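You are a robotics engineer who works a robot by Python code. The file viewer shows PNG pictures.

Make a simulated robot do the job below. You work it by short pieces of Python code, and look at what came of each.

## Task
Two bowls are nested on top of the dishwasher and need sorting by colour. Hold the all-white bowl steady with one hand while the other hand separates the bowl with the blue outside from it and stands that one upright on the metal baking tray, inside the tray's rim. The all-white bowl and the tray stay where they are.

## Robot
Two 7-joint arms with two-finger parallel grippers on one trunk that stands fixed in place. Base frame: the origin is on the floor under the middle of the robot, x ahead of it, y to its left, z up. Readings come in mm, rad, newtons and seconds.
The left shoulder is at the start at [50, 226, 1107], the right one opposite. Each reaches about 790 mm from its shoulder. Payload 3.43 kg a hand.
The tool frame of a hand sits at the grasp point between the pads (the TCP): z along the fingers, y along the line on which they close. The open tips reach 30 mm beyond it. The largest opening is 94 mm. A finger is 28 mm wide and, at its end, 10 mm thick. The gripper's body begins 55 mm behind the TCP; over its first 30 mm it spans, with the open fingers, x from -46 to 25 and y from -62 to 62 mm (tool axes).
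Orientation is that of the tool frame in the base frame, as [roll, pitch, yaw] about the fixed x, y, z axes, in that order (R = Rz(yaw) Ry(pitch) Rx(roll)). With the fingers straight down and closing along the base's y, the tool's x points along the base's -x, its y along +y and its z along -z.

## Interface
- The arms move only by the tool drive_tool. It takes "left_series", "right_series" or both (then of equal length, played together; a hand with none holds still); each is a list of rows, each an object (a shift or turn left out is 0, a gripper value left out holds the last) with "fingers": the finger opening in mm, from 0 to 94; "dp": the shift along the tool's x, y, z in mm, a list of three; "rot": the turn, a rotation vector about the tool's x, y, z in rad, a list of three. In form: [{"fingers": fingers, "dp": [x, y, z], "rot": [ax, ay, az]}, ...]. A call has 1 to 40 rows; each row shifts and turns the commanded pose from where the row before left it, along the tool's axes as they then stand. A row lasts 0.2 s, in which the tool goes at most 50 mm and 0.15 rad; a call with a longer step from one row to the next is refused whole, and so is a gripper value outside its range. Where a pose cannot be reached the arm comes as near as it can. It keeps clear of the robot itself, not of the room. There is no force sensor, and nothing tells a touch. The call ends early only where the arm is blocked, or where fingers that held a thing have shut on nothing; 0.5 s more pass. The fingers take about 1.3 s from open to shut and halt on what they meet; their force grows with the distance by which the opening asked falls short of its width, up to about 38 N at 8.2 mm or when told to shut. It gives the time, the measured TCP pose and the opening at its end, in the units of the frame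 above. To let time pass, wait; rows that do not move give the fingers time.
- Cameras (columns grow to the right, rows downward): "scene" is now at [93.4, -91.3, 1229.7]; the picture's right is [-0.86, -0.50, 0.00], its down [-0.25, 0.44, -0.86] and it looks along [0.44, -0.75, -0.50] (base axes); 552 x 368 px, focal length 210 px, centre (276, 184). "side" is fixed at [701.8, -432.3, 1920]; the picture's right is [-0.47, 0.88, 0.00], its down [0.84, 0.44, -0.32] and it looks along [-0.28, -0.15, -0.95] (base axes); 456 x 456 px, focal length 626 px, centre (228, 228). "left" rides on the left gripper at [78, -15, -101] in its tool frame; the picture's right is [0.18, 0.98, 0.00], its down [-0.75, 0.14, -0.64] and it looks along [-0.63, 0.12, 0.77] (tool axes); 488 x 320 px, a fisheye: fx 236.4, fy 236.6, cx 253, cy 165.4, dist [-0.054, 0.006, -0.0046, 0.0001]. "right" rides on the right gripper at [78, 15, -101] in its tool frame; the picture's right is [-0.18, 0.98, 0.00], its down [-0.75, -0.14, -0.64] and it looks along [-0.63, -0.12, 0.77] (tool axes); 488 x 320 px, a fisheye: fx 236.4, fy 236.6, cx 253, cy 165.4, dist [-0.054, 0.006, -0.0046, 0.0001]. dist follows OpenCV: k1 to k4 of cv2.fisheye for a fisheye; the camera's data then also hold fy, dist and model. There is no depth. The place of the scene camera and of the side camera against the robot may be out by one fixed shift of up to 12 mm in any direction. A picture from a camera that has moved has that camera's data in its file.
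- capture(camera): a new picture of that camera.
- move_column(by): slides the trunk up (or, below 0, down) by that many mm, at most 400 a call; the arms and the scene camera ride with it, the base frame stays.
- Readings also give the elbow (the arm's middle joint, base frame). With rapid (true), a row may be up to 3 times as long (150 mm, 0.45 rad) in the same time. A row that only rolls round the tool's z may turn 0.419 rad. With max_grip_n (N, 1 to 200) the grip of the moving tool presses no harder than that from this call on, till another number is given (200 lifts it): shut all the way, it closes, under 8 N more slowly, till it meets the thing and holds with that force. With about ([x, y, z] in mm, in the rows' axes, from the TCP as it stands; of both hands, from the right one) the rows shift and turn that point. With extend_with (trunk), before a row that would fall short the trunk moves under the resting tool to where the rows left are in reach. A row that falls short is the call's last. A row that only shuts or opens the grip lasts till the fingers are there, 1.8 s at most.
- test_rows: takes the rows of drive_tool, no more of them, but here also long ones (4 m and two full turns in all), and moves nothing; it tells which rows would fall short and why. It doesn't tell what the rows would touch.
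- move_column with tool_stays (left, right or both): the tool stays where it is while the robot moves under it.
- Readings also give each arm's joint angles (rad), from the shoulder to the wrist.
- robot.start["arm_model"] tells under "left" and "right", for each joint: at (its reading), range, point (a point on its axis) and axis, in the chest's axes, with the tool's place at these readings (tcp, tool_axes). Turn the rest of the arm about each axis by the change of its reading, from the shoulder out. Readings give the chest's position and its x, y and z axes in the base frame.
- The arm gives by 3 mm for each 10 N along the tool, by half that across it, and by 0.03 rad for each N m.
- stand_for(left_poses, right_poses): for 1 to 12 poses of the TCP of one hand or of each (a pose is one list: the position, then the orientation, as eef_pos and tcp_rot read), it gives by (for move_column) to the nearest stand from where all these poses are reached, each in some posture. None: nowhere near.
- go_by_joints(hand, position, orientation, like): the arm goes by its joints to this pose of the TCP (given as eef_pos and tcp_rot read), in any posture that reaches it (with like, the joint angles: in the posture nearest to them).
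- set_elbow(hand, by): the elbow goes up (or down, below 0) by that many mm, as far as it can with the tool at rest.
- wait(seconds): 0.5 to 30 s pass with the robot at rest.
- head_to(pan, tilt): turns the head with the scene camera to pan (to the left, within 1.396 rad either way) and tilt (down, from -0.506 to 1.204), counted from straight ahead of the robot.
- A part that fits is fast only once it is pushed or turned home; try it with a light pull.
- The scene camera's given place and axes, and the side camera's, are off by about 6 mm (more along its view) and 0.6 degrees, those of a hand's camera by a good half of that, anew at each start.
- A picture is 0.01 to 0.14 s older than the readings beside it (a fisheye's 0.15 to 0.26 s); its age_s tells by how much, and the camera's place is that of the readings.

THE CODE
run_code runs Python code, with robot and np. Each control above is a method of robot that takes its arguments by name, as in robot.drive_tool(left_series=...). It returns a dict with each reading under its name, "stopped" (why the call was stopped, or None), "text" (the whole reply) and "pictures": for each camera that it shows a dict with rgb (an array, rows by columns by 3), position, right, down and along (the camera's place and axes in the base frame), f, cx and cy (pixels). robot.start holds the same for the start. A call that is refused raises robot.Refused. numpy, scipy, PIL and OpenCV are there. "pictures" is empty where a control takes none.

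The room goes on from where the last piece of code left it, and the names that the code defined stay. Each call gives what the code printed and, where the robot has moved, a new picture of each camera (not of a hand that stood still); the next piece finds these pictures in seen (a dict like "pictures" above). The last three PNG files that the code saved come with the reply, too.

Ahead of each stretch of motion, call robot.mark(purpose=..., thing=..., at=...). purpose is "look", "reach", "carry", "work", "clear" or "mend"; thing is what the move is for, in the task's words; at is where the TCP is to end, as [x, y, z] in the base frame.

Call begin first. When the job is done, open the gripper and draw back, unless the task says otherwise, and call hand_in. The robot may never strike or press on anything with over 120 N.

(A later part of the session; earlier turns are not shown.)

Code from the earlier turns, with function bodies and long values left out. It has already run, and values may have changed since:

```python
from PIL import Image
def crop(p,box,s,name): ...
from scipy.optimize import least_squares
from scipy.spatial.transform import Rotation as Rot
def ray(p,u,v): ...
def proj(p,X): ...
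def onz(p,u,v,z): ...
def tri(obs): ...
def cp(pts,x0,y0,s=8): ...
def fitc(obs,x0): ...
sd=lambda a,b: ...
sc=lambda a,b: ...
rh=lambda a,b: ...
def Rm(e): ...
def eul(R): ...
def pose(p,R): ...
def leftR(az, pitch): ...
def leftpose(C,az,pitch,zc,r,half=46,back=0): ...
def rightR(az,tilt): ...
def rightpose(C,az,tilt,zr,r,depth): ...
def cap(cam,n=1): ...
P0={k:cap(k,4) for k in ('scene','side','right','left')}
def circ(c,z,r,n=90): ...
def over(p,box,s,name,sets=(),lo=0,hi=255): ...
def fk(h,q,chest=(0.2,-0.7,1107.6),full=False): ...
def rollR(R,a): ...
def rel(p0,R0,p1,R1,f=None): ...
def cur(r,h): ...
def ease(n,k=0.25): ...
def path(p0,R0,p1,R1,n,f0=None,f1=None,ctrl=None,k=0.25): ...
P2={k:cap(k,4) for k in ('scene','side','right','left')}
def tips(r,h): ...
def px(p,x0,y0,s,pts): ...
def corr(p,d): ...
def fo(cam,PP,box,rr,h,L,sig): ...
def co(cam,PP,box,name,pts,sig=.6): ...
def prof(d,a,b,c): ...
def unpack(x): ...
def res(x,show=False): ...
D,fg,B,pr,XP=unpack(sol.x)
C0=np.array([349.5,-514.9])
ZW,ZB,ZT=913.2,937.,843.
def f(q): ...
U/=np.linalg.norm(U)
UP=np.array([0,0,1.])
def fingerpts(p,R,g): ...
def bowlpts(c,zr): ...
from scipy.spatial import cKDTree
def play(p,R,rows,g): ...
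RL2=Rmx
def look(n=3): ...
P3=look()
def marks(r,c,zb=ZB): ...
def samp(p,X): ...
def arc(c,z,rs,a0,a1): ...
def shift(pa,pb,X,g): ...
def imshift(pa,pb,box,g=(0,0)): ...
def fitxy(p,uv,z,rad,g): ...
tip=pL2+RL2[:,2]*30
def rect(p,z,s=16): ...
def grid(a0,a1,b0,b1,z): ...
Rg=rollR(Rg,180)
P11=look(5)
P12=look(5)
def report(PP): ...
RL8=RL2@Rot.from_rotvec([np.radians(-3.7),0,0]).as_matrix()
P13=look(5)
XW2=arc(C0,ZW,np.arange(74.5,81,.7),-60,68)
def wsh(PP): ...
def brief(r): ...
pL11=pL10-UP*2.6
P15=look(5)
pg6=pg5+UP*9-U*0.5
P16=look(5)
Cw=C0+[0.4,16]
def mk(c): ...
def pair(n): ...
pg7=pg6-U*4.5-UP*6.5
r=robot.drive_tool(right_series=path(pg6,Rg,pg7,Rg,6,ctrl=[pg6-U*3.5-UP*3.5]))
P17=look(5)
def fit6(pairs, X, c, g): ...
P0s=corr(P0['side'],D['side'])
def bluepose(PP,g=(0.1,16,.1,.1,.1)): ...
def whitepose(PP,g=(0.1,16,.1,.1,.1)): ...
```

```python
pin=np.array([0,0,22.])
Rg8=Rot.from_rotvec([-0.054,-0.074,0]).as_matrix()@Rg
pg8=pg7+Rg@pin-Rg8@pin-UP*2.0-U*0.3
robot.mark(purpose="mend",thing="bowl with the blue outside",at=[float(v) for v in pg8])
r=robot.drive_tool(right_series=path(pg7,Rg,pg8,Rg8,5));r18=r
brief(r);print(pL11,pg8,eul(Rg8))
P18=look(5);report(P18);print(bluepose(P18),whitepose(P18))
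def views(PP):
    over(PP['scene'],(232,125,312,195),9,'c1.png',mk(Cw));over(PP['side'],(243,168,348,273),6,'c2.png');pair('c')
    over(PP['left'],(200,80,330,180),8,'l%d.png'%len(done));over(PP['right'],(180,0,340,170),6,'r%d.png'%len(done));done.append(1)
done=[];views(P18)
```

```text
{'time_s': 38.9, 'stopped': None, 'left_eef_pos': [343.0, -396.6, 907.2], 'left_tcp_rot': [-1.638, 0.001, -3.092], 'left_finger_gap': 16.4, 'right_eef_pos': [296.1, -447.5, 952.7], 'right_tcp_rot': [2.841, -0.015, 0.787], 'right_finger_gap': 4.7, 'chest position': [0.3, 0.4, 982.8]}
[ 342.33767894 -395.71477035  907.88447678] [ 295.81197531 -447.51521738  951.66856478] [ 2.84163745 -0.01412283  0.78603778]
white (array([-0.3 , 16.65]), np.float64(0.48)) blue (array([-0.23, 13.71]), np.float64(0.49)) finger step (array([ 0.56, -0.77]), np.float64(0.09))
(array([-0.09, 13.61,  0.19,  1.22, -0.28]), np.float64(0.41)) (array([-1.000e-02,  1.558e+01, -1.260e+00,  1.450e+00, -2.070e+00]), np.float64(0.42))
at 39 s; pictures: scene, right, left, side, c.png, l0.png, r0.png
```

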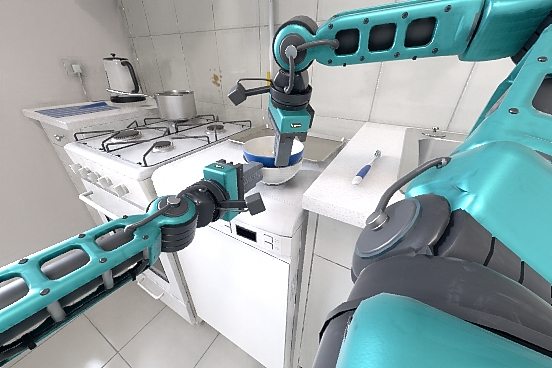

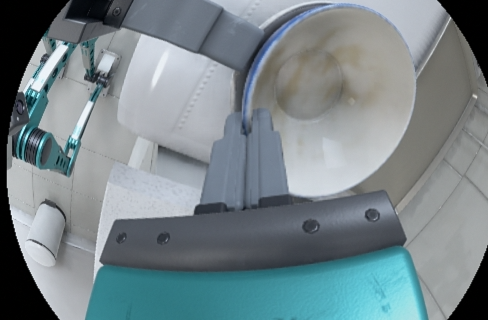

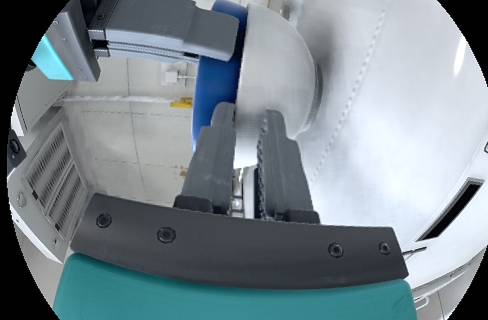

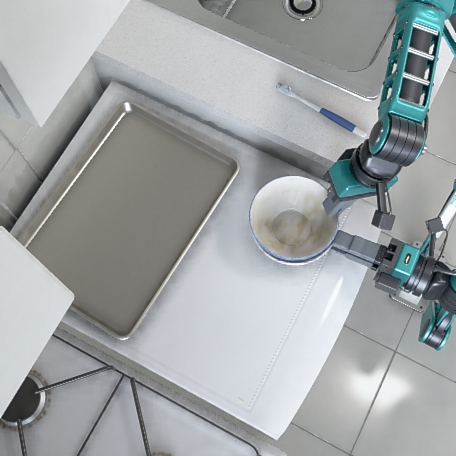

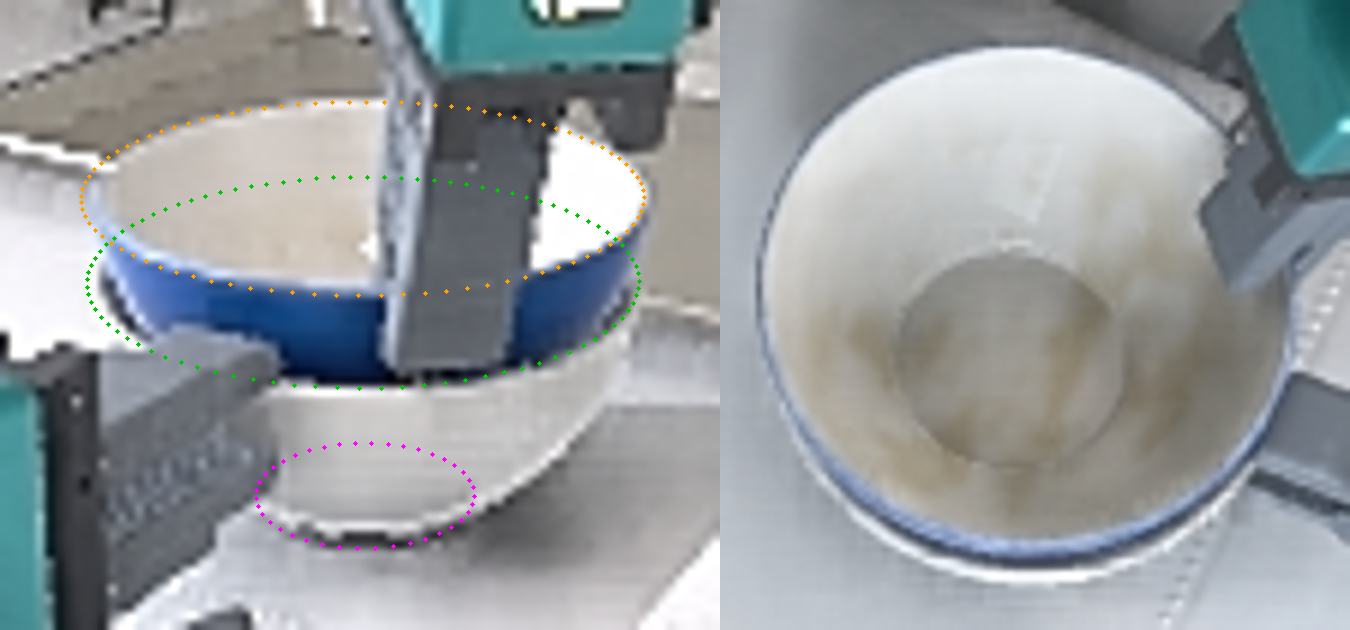

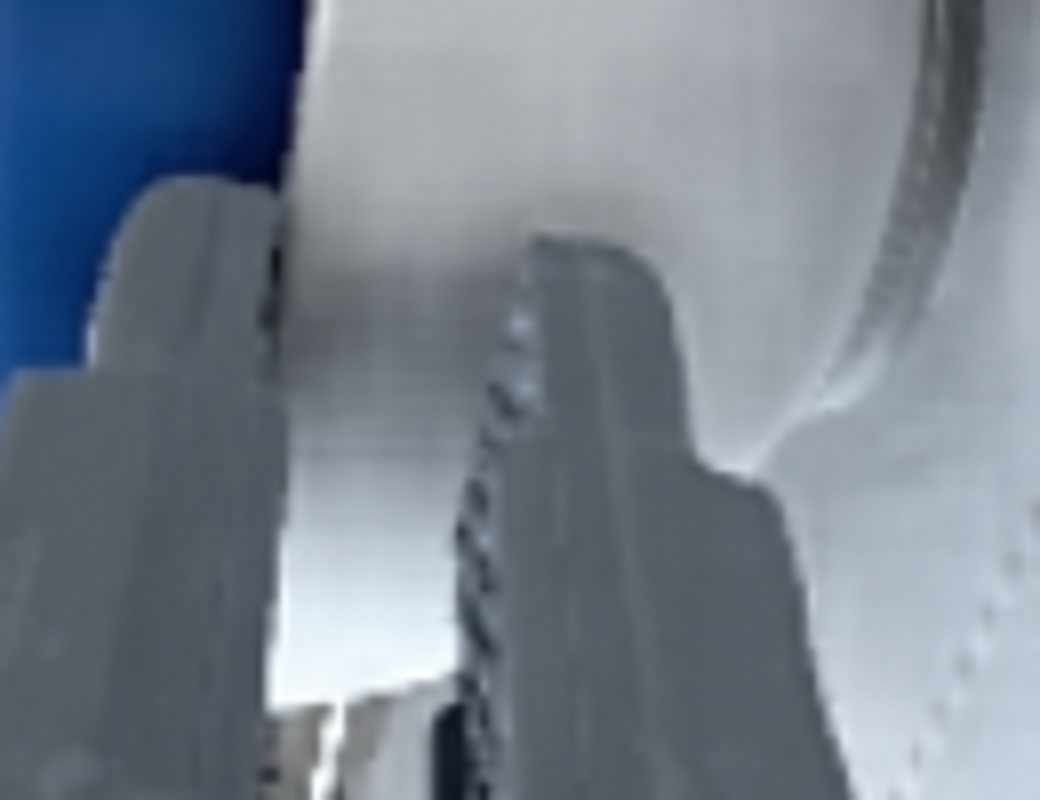

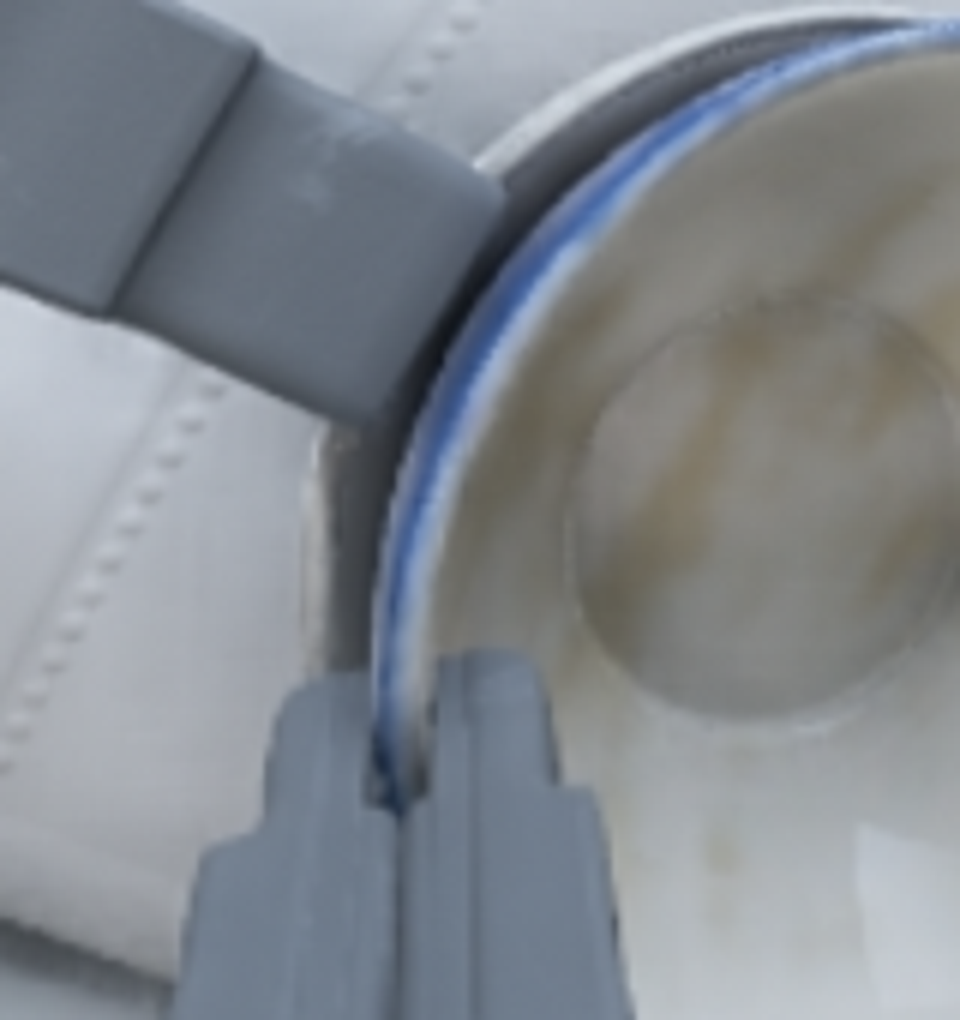

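```python
pL12=pL11-UP*2.6
robot.mark(purpose="work",thing="all-white bowl (hold steady)",at=[float(v) for v in pL12])
r=robot.drive_tool(left_series=path(pL11,RL8,pL12,RL8,3));r19=r
brief(r);print(pL12)
P19=look(5);report(P19);print(bluepose(P19),whitepose(P19))
print('left cam display',imshift(P18['left'],P19['left'],(415,185,465,240)),'foot',imshift(P18['left'],P19['left'],(305,60,330,110)),'rim',imshift(P18['left'],P19['left'],(228,65,250,98)))
views(P19)
```

```text
{'time_s': 39.5, 'stopped': None, 'left_eef_pos': [343.4, -395.4, 905.9], 'left_tcp_rot': [-1.637, -0.001, -3.093], 'left_finger_gap': 17.2, 'right_eef_pos': [296.1, -447.4, 952.9], 'right_tcp_rot': [2.841, -0.015, 0.787], 'right_finger_gap': 4.7, 'chest position': [0.1, 0.6, 982.9]}
[ 342.33767894 -395.71477035  905.28447678]
white (array([-0.42, 16.8 ]), np.float64(0.47)) blue (array([-0.05, 13.75]), np.float64(0.47)) finger step (array([ 0.82, -0.96]), np.float64(0.09))
(array([ 0.13, 13.71,  0.23,  0.78, -0.11]), np.float64(0.41)) (array([-0.04, 15.68, -0.89,  1.21, -1.98]), np.float64(0.39))
left cam display (array([-0.44, -0.16]), np.float64(0.03)) foot (array([-0.98,  0.17]), np.float64(0.1)) rim (array([-1.34, -0.14]), np.float64(0.06))
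at 40 s; pictures: scene, side, c.png, l1.png, r1.png
```

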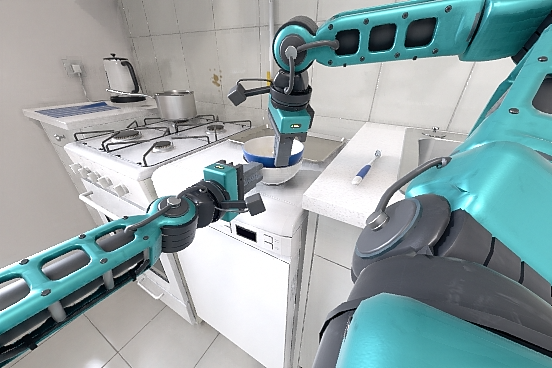

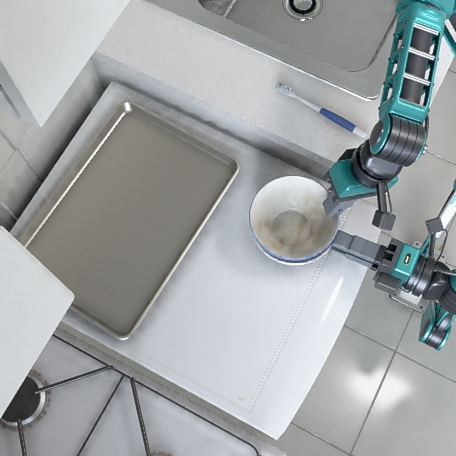

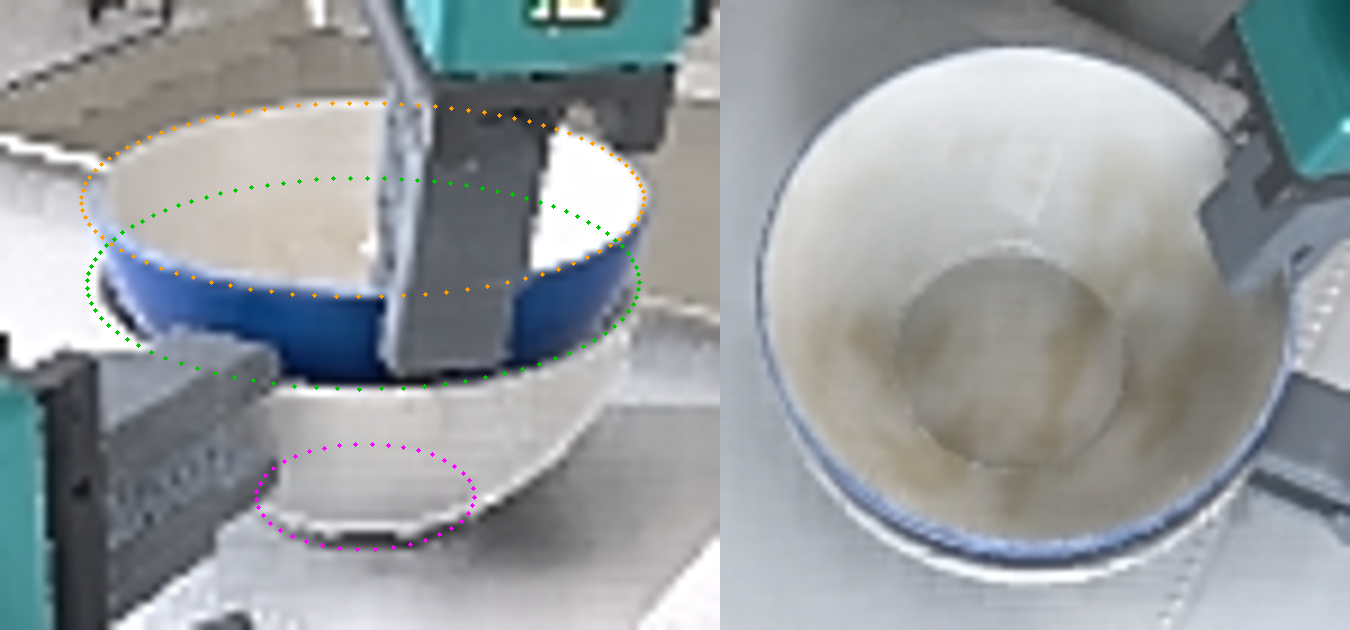

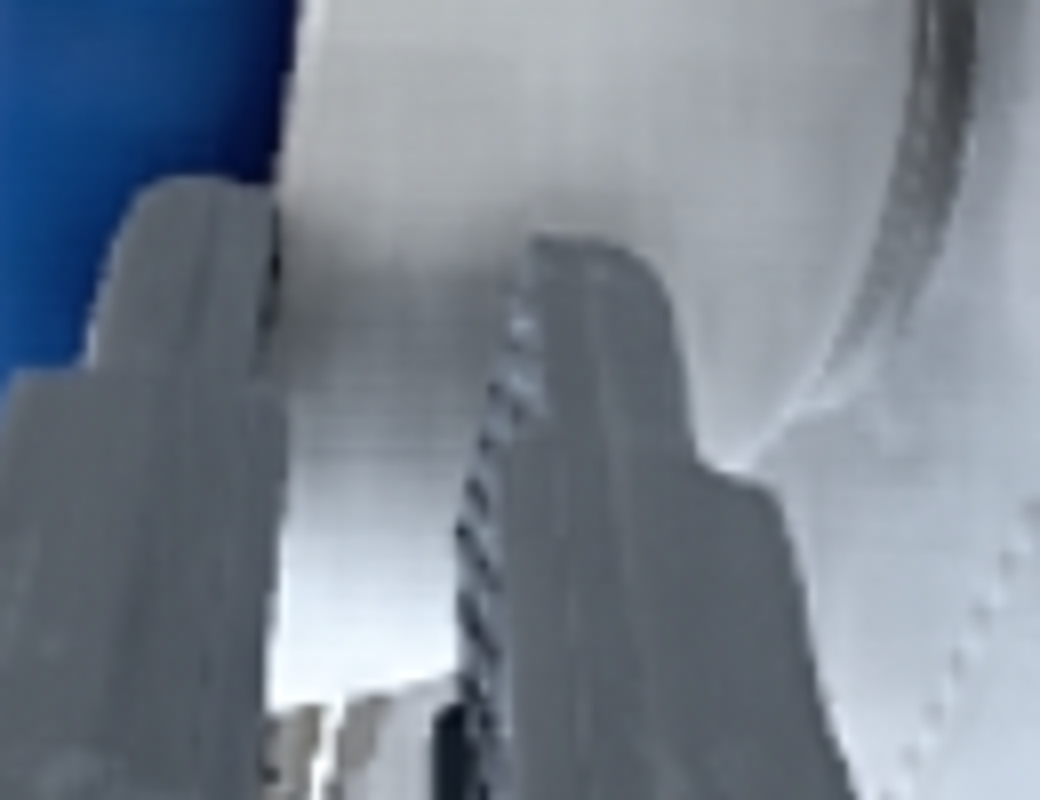

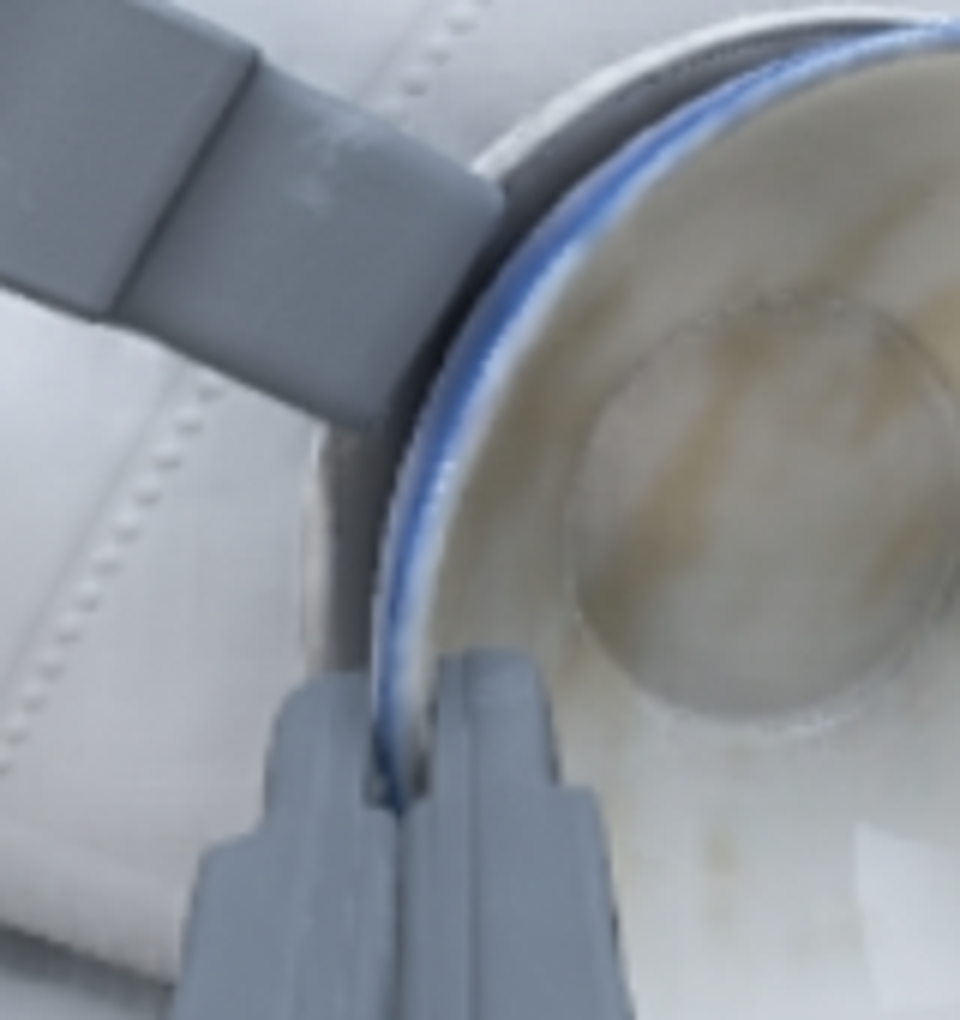

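```python
RL13=RL2@Rot.from_rotvec([np.radians(-0.8),0,0]).as_matrix()
tip13=tip.copy();tip13[2]=901.5
pL13=tip13-RL13[:,2]*30
rowsL=[{'fingers':26}]+path(pL12,RL8,pL13,RL13,4)+[{},{'fingers':19}]
robot.mark(purpose="work",thing="all-white bowl (hold steady)",at=[float(v) for v in pL13])
r=robot.drive_tool(left_series=rowsL,max_grip_n=200);r20=r
brief(r);print(pL13)
P20=look(5);report(P20);print(bluepose(P20),whitepose(P20))
views(P20)
```

```text
{'time_s': 41.9, 'stopped': None, 'left_eef_pos': [343.8, -396.8, 900.3], 'left_tcp_rot': [-1.584, 0.002, -3.094], 'left_finger_gap': 24.3, 'right_eef_pos': [296.1, -447.3, 952.8], 'right_tcp_rot': [2.839, -0.015, 0.79], 'right_finger_gap': 4.7, 'chest position': [0.2, 0.5, 982.9]}
[ 342.34676904 -395.85241298  901.96747117]
white (array([-0.38, 16.75]), np.float64(0.48)) blue (array([ 0.03, 13.88]), np.float64(0.45)) finger step (array([ 1.41, -0.74]), np.float64(0.09))
(array([ 0.2 , 13.88,  0.19,  0.64, -0.13]), np.float64(0.41)) (array([ 0.15, 15.38, -1.29,  1.32, -2.71]), np.float64(0.39))
at 42 s; pictures: scene, left, side, c.png, l2.png, r2.png
```

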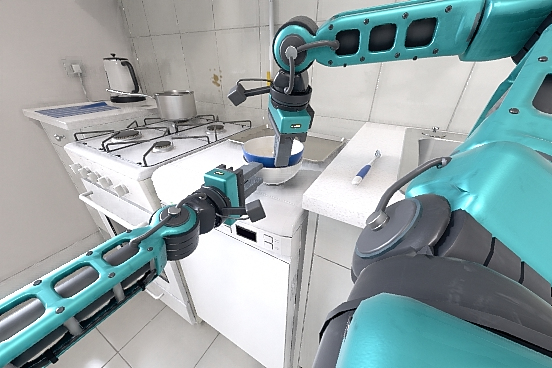

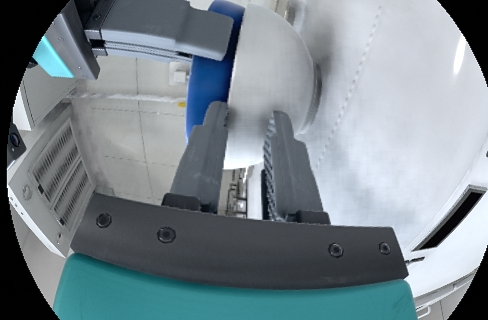

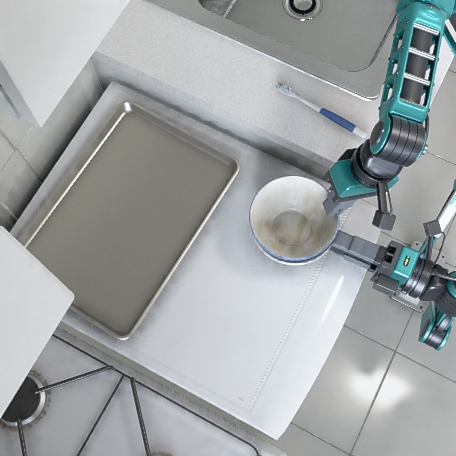

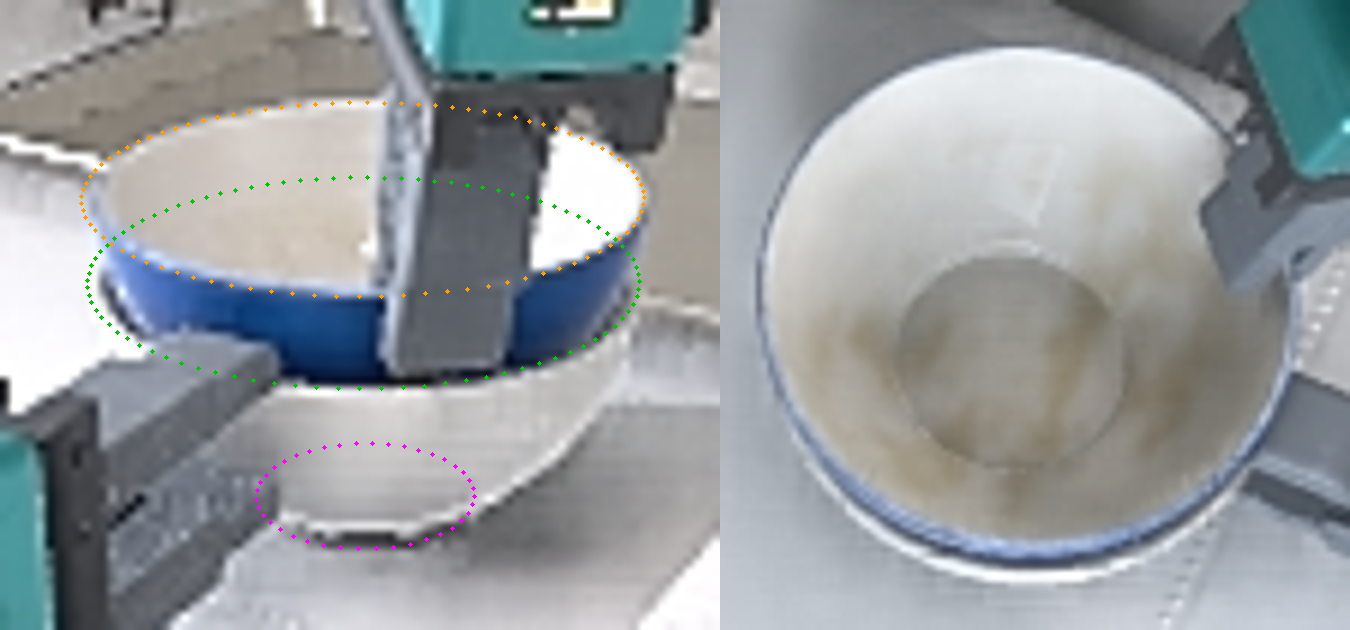

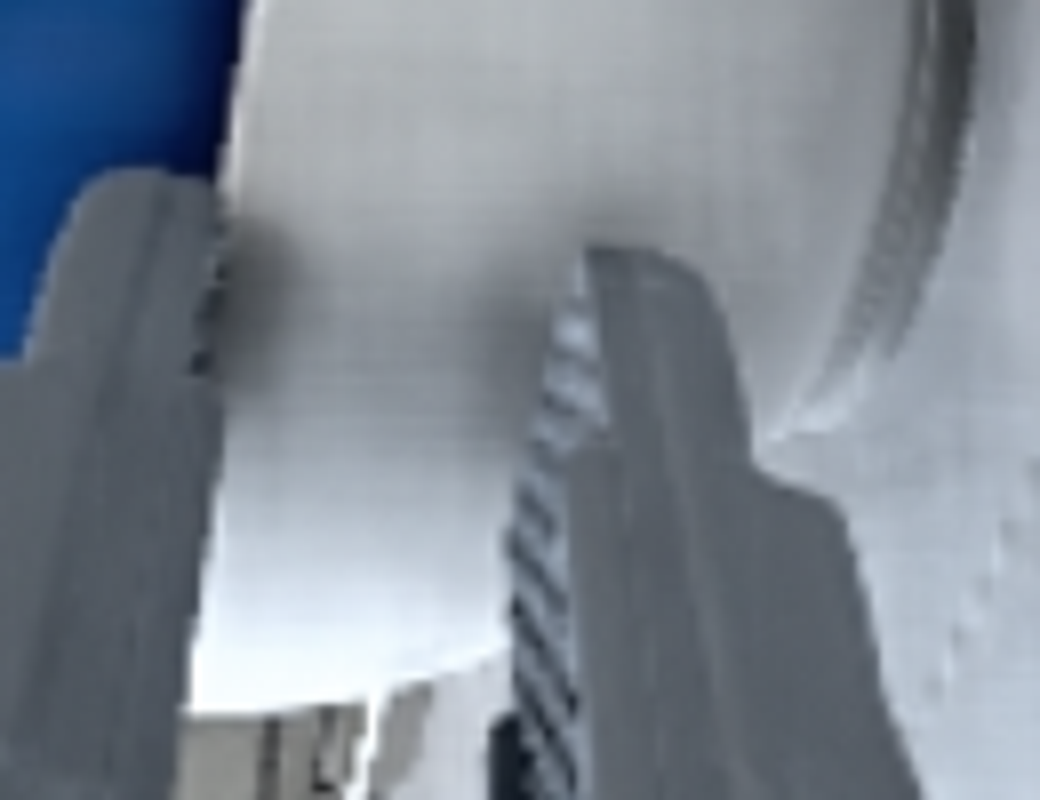

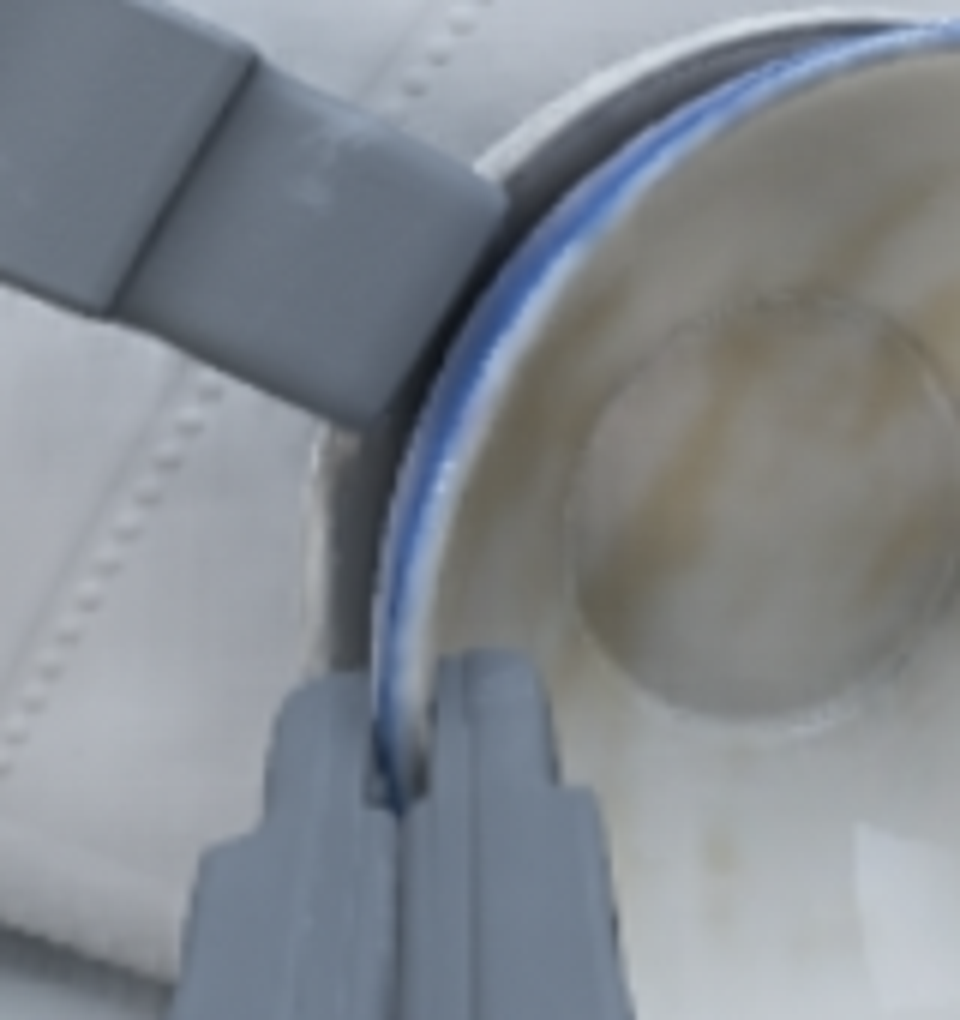

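```python
pg9=pg8+UP*18+U*1.0
robot.mark(purpose="carry",thing="bowl with the blue outside",at=[float(v) for v in pg9])
r=robot.drive_tool(right_series=path(pg8,Rg8,pg9,Rg8,6,k=.35));r21=r
brief(r);print(pL13,pg9)
P21=look(5);report(P21);print(bluepose(P21,(0.1,15,17,.1,.1)),whitepose(P21))
print('white in left cam: foot',imshift(P20['left'],P21['left'],(305,60,330,110)),'edge',imshift(P20['left'],P21['left'],(230,160,260,175)))
views(P21)
for n,(a,b) in {'near-right':(722,482),'far-right':(375,298),'near-left':(377,1027),'far edge':(50,715),'left edge':(210,925)}.items(): print(n,onz(P0s,a/3,b/3,862).round())
for n,(a,b) in {'floor near-right':(697,500),'floor far-right':(385,335),'floor near-left':(375,985)}.items(): print(n,onz(P0s,a/3,b/3,845).round())
```

```text
{'time_s': 43.5, 'stopped': None, 'left_eef_pos': [343.9, -396.7, 900.3], 'left_tcp_rot': [-1.584, 0.0, -3.096], 'left_finger_gap': 24.5, 'right_eef_pos': [295.5, -445.7, 968.9], 'right_tcp_rot': [2.842, -0.008, 0.791], 'right_finger_gap': 4.7, 'chest position': [0.3, 0.4, 982.9]}
[ 342.34676904 -395.85241298  901.96747117] [ 295.75199673 -446.51701771  969.66856478]
white (array([-0.66, 16.97]), np.float64(0.43)) blue (array([-4.53, 12.73]), np.float64(0.48)) finger step (array([ 1.63, -0.48]), np.float64(0.09))
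(array([ 0.7 , 15.22, 16.84,  1.68,  0.53]), np.float64(0.44)) (array([ 0.34, 15.31, -1.41,  1.6 , -2.81]), np.float64(0.43))
white in left cam: foot (array([ 0.1, -0. ]), np.float64(0.09)) edge (array([-0.04,  0.  ]), np.float64(0.06))
near-right [ 269. -642.  862.]
far-right [ 258. -897.  862.]
near-left [ 655. -659.  862.]
far edge [ 588. -924.  862.]
left edge [ 650. -773.  862.]
floor near-right [ 280. -654.  845.]
floor far-right [ 271. -885.  845.]
floor near-left [ 634. -676.  845.]
at 44 s; pictures: scene, right, side, c.png, l3.png, r3.png
```

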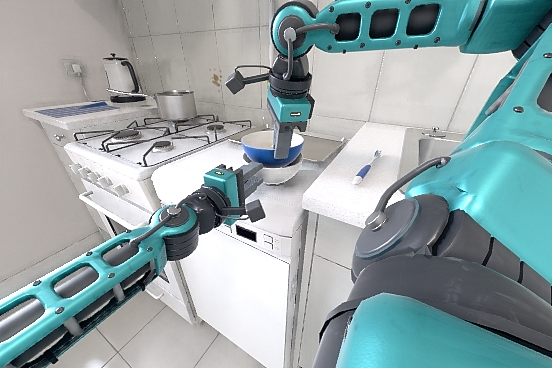

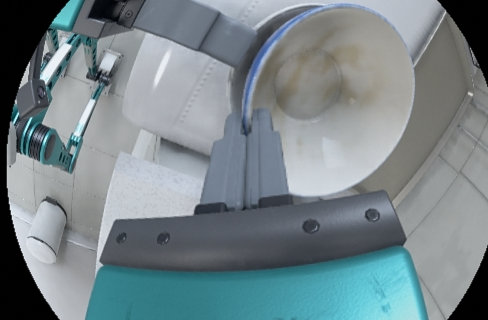

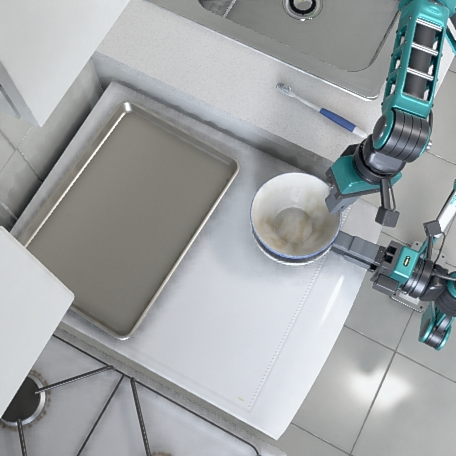

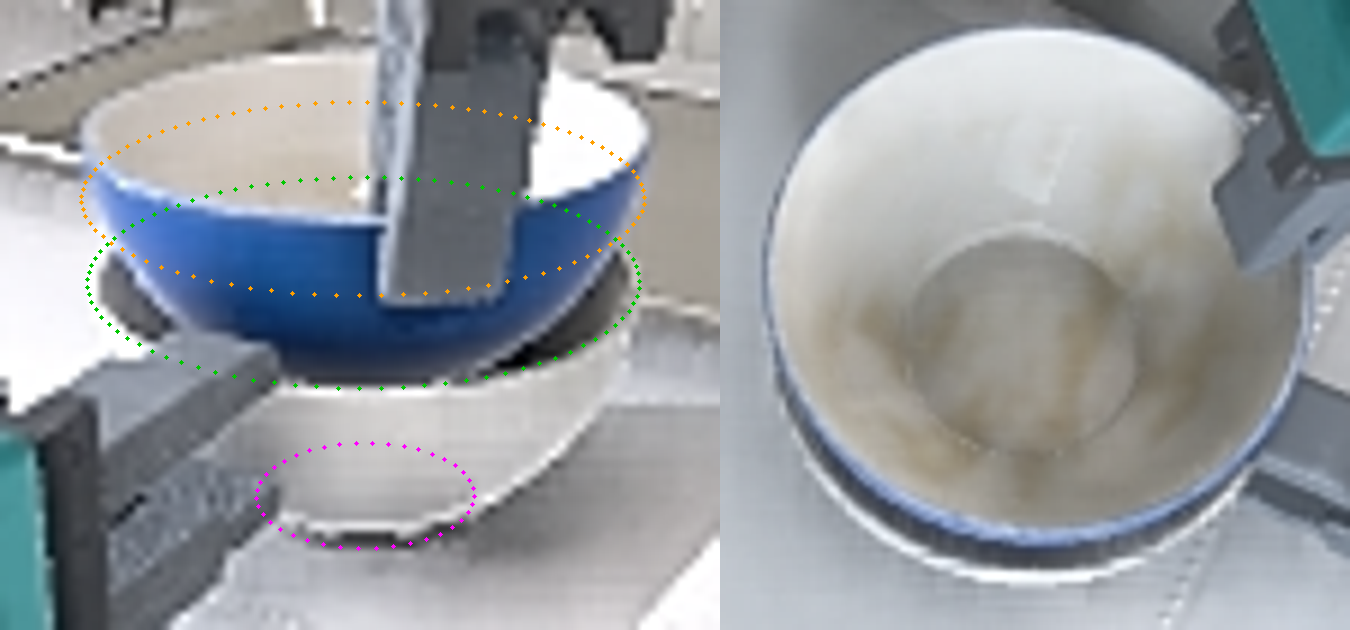

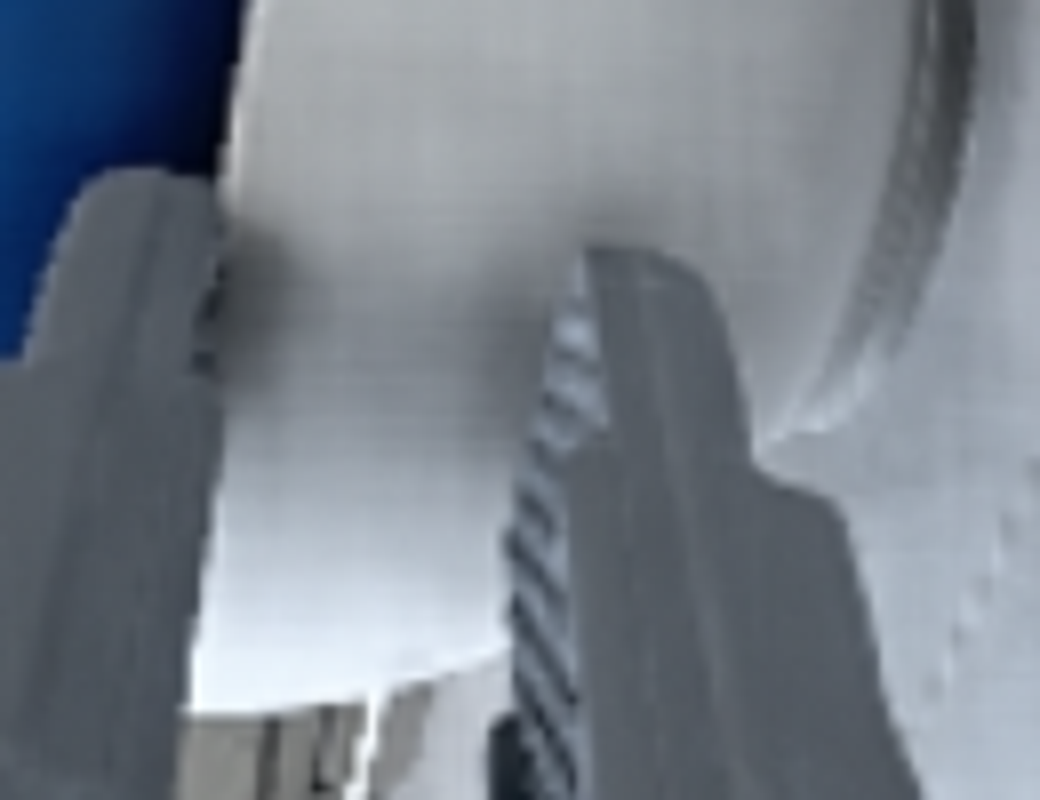

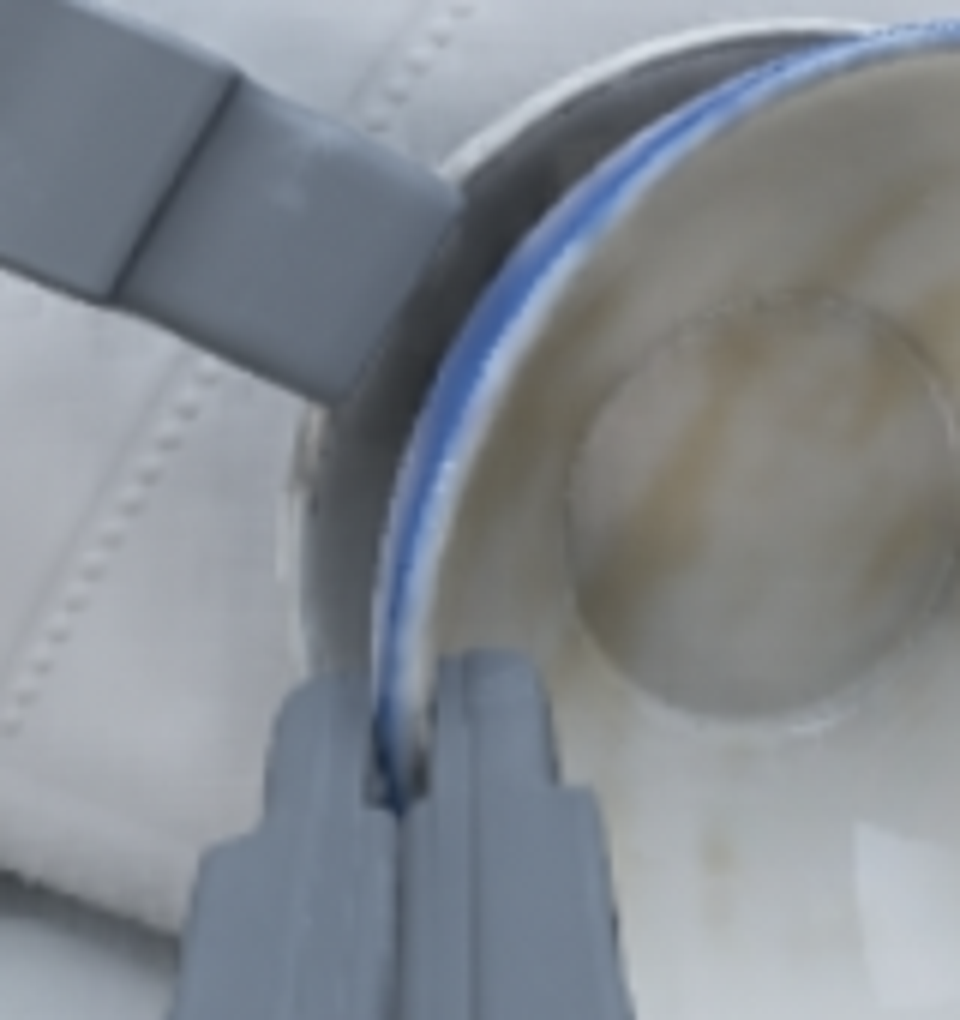

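```python
cb=np.r_[C0+[0.7,15.2],ZB+16.8];cb_t=Rg8.T@(cb-pg9)
Rt=Rot.from_rotvec([0,0,np.radians(-5)]).as_matrix()@Rot.from_rotvec([-0.014,-0.006,0]).as_matrix()@Rg8
CT=np.array([405,-777.])
pt=np.r_[CT,845+70.2+12]-Rt@cb_t
rowsR=path(pg9,Rg8,pt,Rt,20,ctrl=[pg9+UP*95,pg9+UP*75+(pt-pg9)*[.3,.3,0],pt+UP*110])
bl=np.vstack([bowlpts(cb,cb[2])[::7],circ(cb,cb[2]-71,33)]);bl_t=(bl-pg9)@Rg8
tree=cKDTree(bowlpts(C0+[0,16.8],ZW))
cl=[(p.round().tolist(),float(tree.query(p+bl_t@R.T)[0].min().round(1))) for p,R,g in play(pg9,Rg8,rowsR,5)];print(cl)
t=robot.test_rows(right_series=rowsR+[rel(pt,Rt,pt-UP*16,Rt)])['text'];print(t)
if 'every row' in t and min(c[1] for c in cl[3:])>12:
    robot.mark(purpose="carry",thing="bowl with the blue outside",at=[float(v) for v in pt-UP*12])
    r=robot.drive_tool(right_series=rowsR);r22=r;brief(r);print(pt,eul(Rt))
    P22=look(5)
    m=[(circ(CT,927.2,75),(255,160,0)),(circ(CT,857,32,40),(255,0,255))]
    over(P22['scene'],(250,110,350,190),10,'e1.png',m);over(P22['side'],(20,85,260,345),4,'e2.png',m);over(P22['left'],(170,0,350,120),6,'e3.png',m)
```

```text
[([296.0, -447.0, 972.0], 9.9), ([296.0, -447.0, 979.0], 13.6), ([296.0, -448.0, 990.0], 19.6), ([297.0, -452.0, 1003.0], 26.1), ([299.0, -460.0, 1016.0], 27.3), ([302.0, -474.0, 1027.0], 28.6), ([305.0, -491.0, 1035.0], 34.9), ([310.0, -512.0, 1039.0], 39.4), ([315.0, -536.0, 1041.0], 41.2), ([321.0, -562.0, 1040.0], 43.2), ([327.0, -590.0, 1037.0], 57.6), ([333.0, -618.0, 1032.0], 76.1), ([339.0, -646.0, 1024.0], 92.0), ([345.0, -671.0, 1013.0], 107.9), ([350.0, -693.0, 998.0], 121.6), ([353.0, -707.0, 982.0], 130.8), ([354.0, -715.0, 966.0], 134.8), ([355.0, -718.0, 953.0], 135.6), ([355.0, -719.0, 945.0], 135.4), ([355.0, -719.0, 942.0], 135.2)]
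every row is in reach
{'time_s': 48.5, 'stopped': None, 'left_eef_pos': [343.9, -396.7, 900.3], 'left_tcp_rot': [-1.584, 0.0, -3.096], 'left_finger_gap': 24.5, 'right_eef_pos': [355.4, -717.7, 941.3], 'right_tcp_rot': [2.827, -0.002, 0.703], 'right_finger_gap': 4.7, 'chest position': [0.3, 0.3, 982.9]}
[ 355.32145441 -719.05208515  941.99551571] [ 2.82749851 -0.00845571  0.69893094]
at 49 s; pictures: scene, right, side, e1.png, e2.png, e3.png
```

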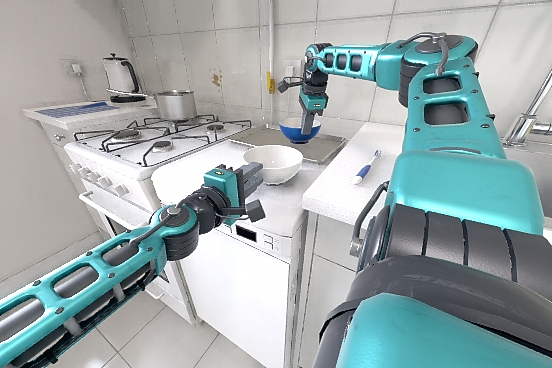

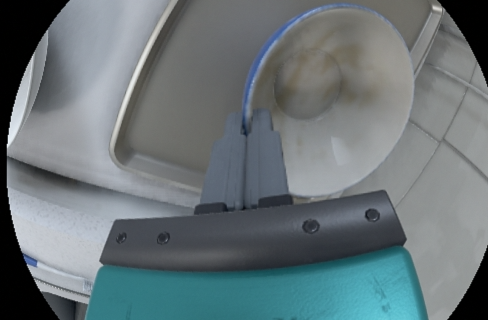

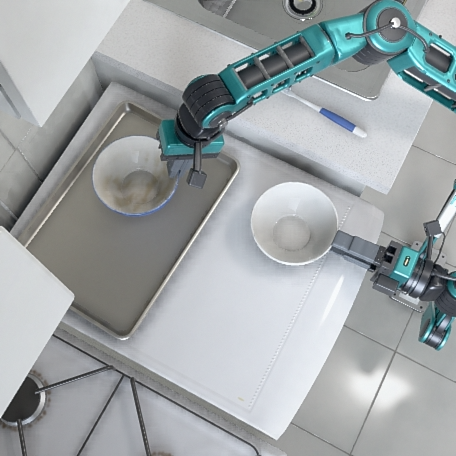

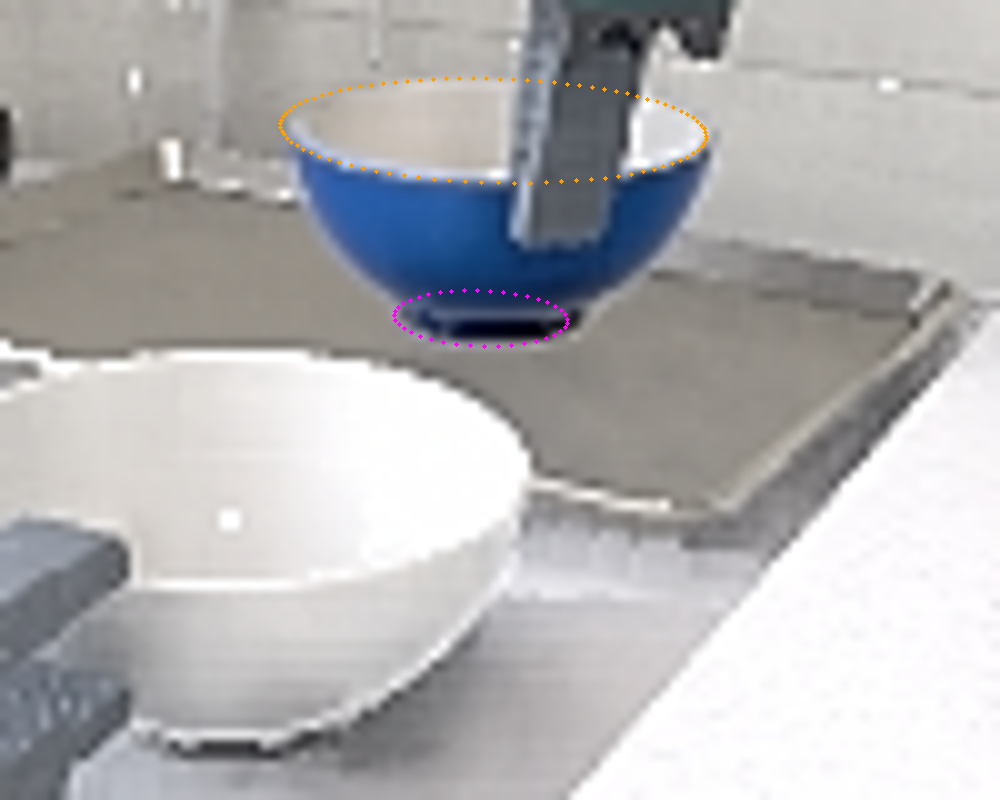

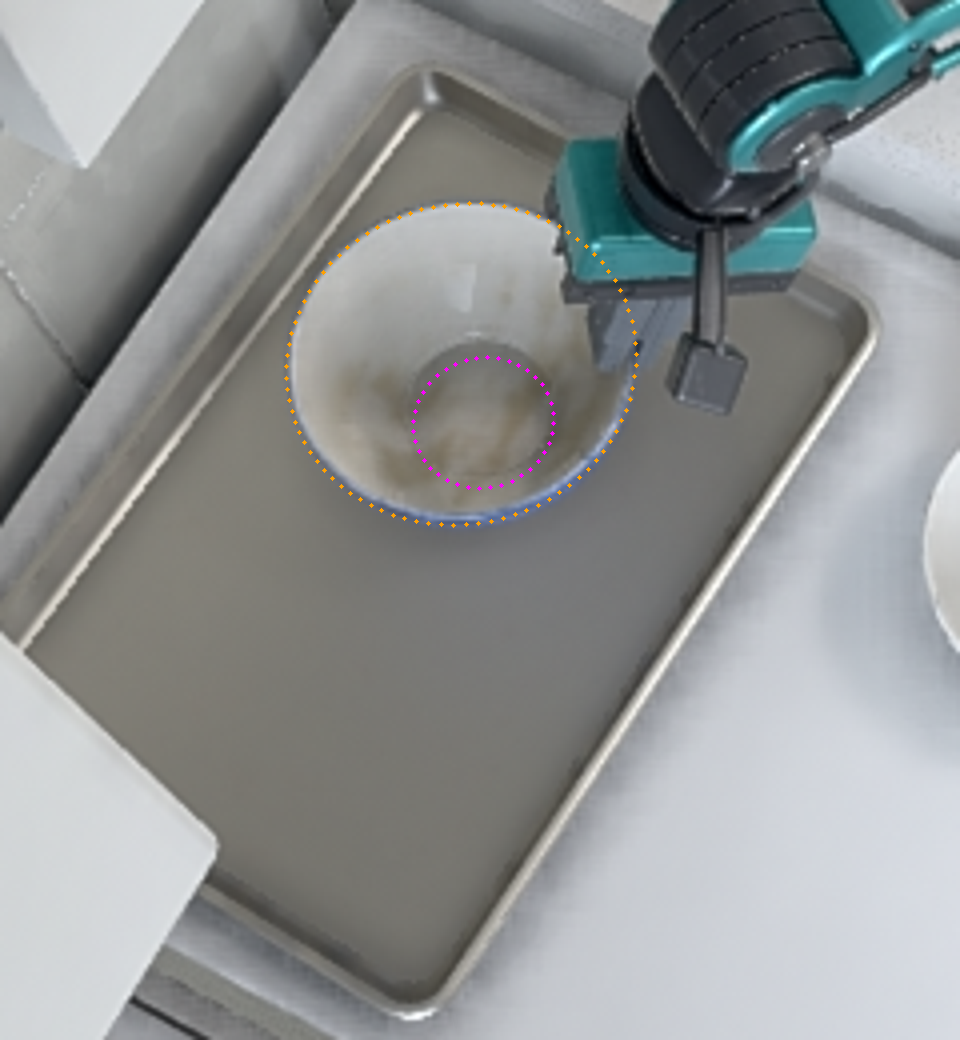

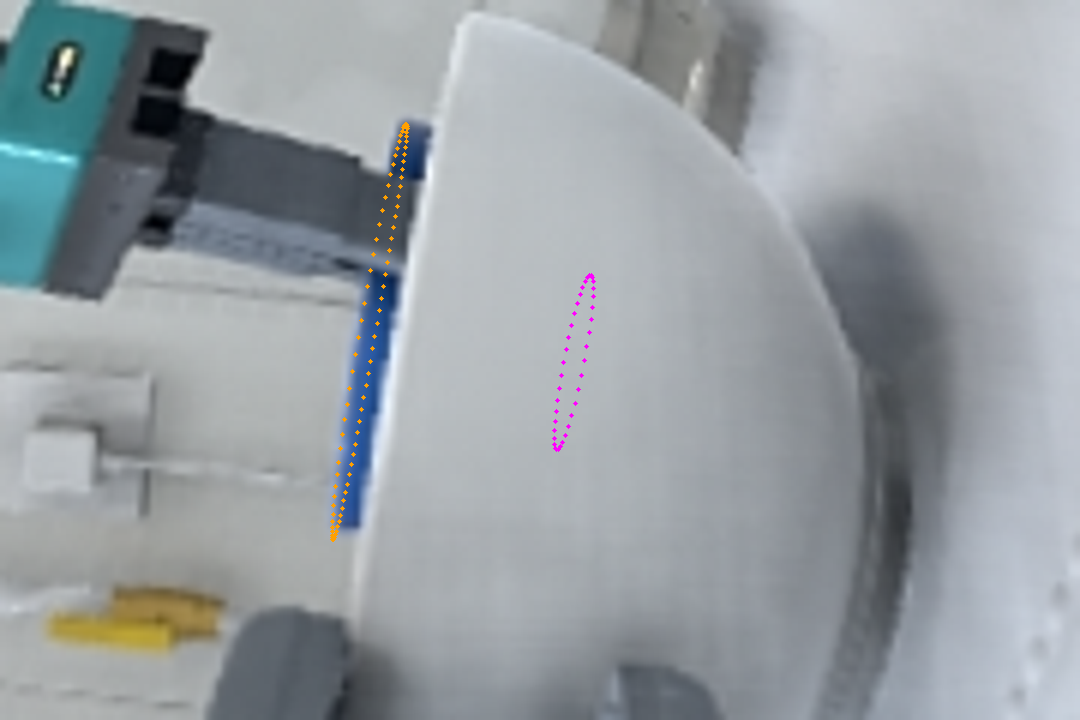

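```python
pt2=pt-UP*13
r=robot.drive_tool(right_series=path(pt,Rt,pt2,Rt,5,k=.35));r23=r;brief(r);print(pt2,eul(Rt))
P23=look(5)
m=[(circ(CT,914.5,75),(255,160,0)),(circ(CT,845,32,40),(255,0,255))]
print('bowl in hand cam',imshift(P22['right'],P23['right'],(285,50,345,115)))
print(fit6([(P22['side'],P23['side'],arc(CT,927,np.arange(69,78,.8),-150,60)),(P22['scene'],P23['scene'],np.vstack([arc(CT,z,[75],a,b) for z in np.arange(919,935) for a,b in((60,110),(160,190),(-60,-20))]))],None,np.r_[CT,927],[.1,.1,-11,.1,.1]))
over(P23['scene'],(250,110,350,190),10,'f1.png',m)
```

```text
{'time_s': 49.8, 'stopped': None, 'left_eef_pos': [343.9, -396.7, 900.3], 'left_tcp_rot': [-1.584, 0.0, -3.094], 'left_finger_gap': 24.5, 'right_eef_pos': [355.7, -719.5, 930.1], 'right_tcp_rot': [2.823, -0.003, 0.702], 'right_finger_gap': 4.7, 'chest position': [0.3, 0.4, 982.9]}
[ 355.32145441 -719.05208515  928.99551571] [ 2.82749851 -0.00845571  0.69893094]
bowl in hand cam (array([-0.03, -0.21]), np.float64(0.08))
(array([  0.87,  -0.81, -11.62,   0.16,   0.1 ]), np.float64(0.18))
at 50 s; pictures: scene, right, side, f1.png
```

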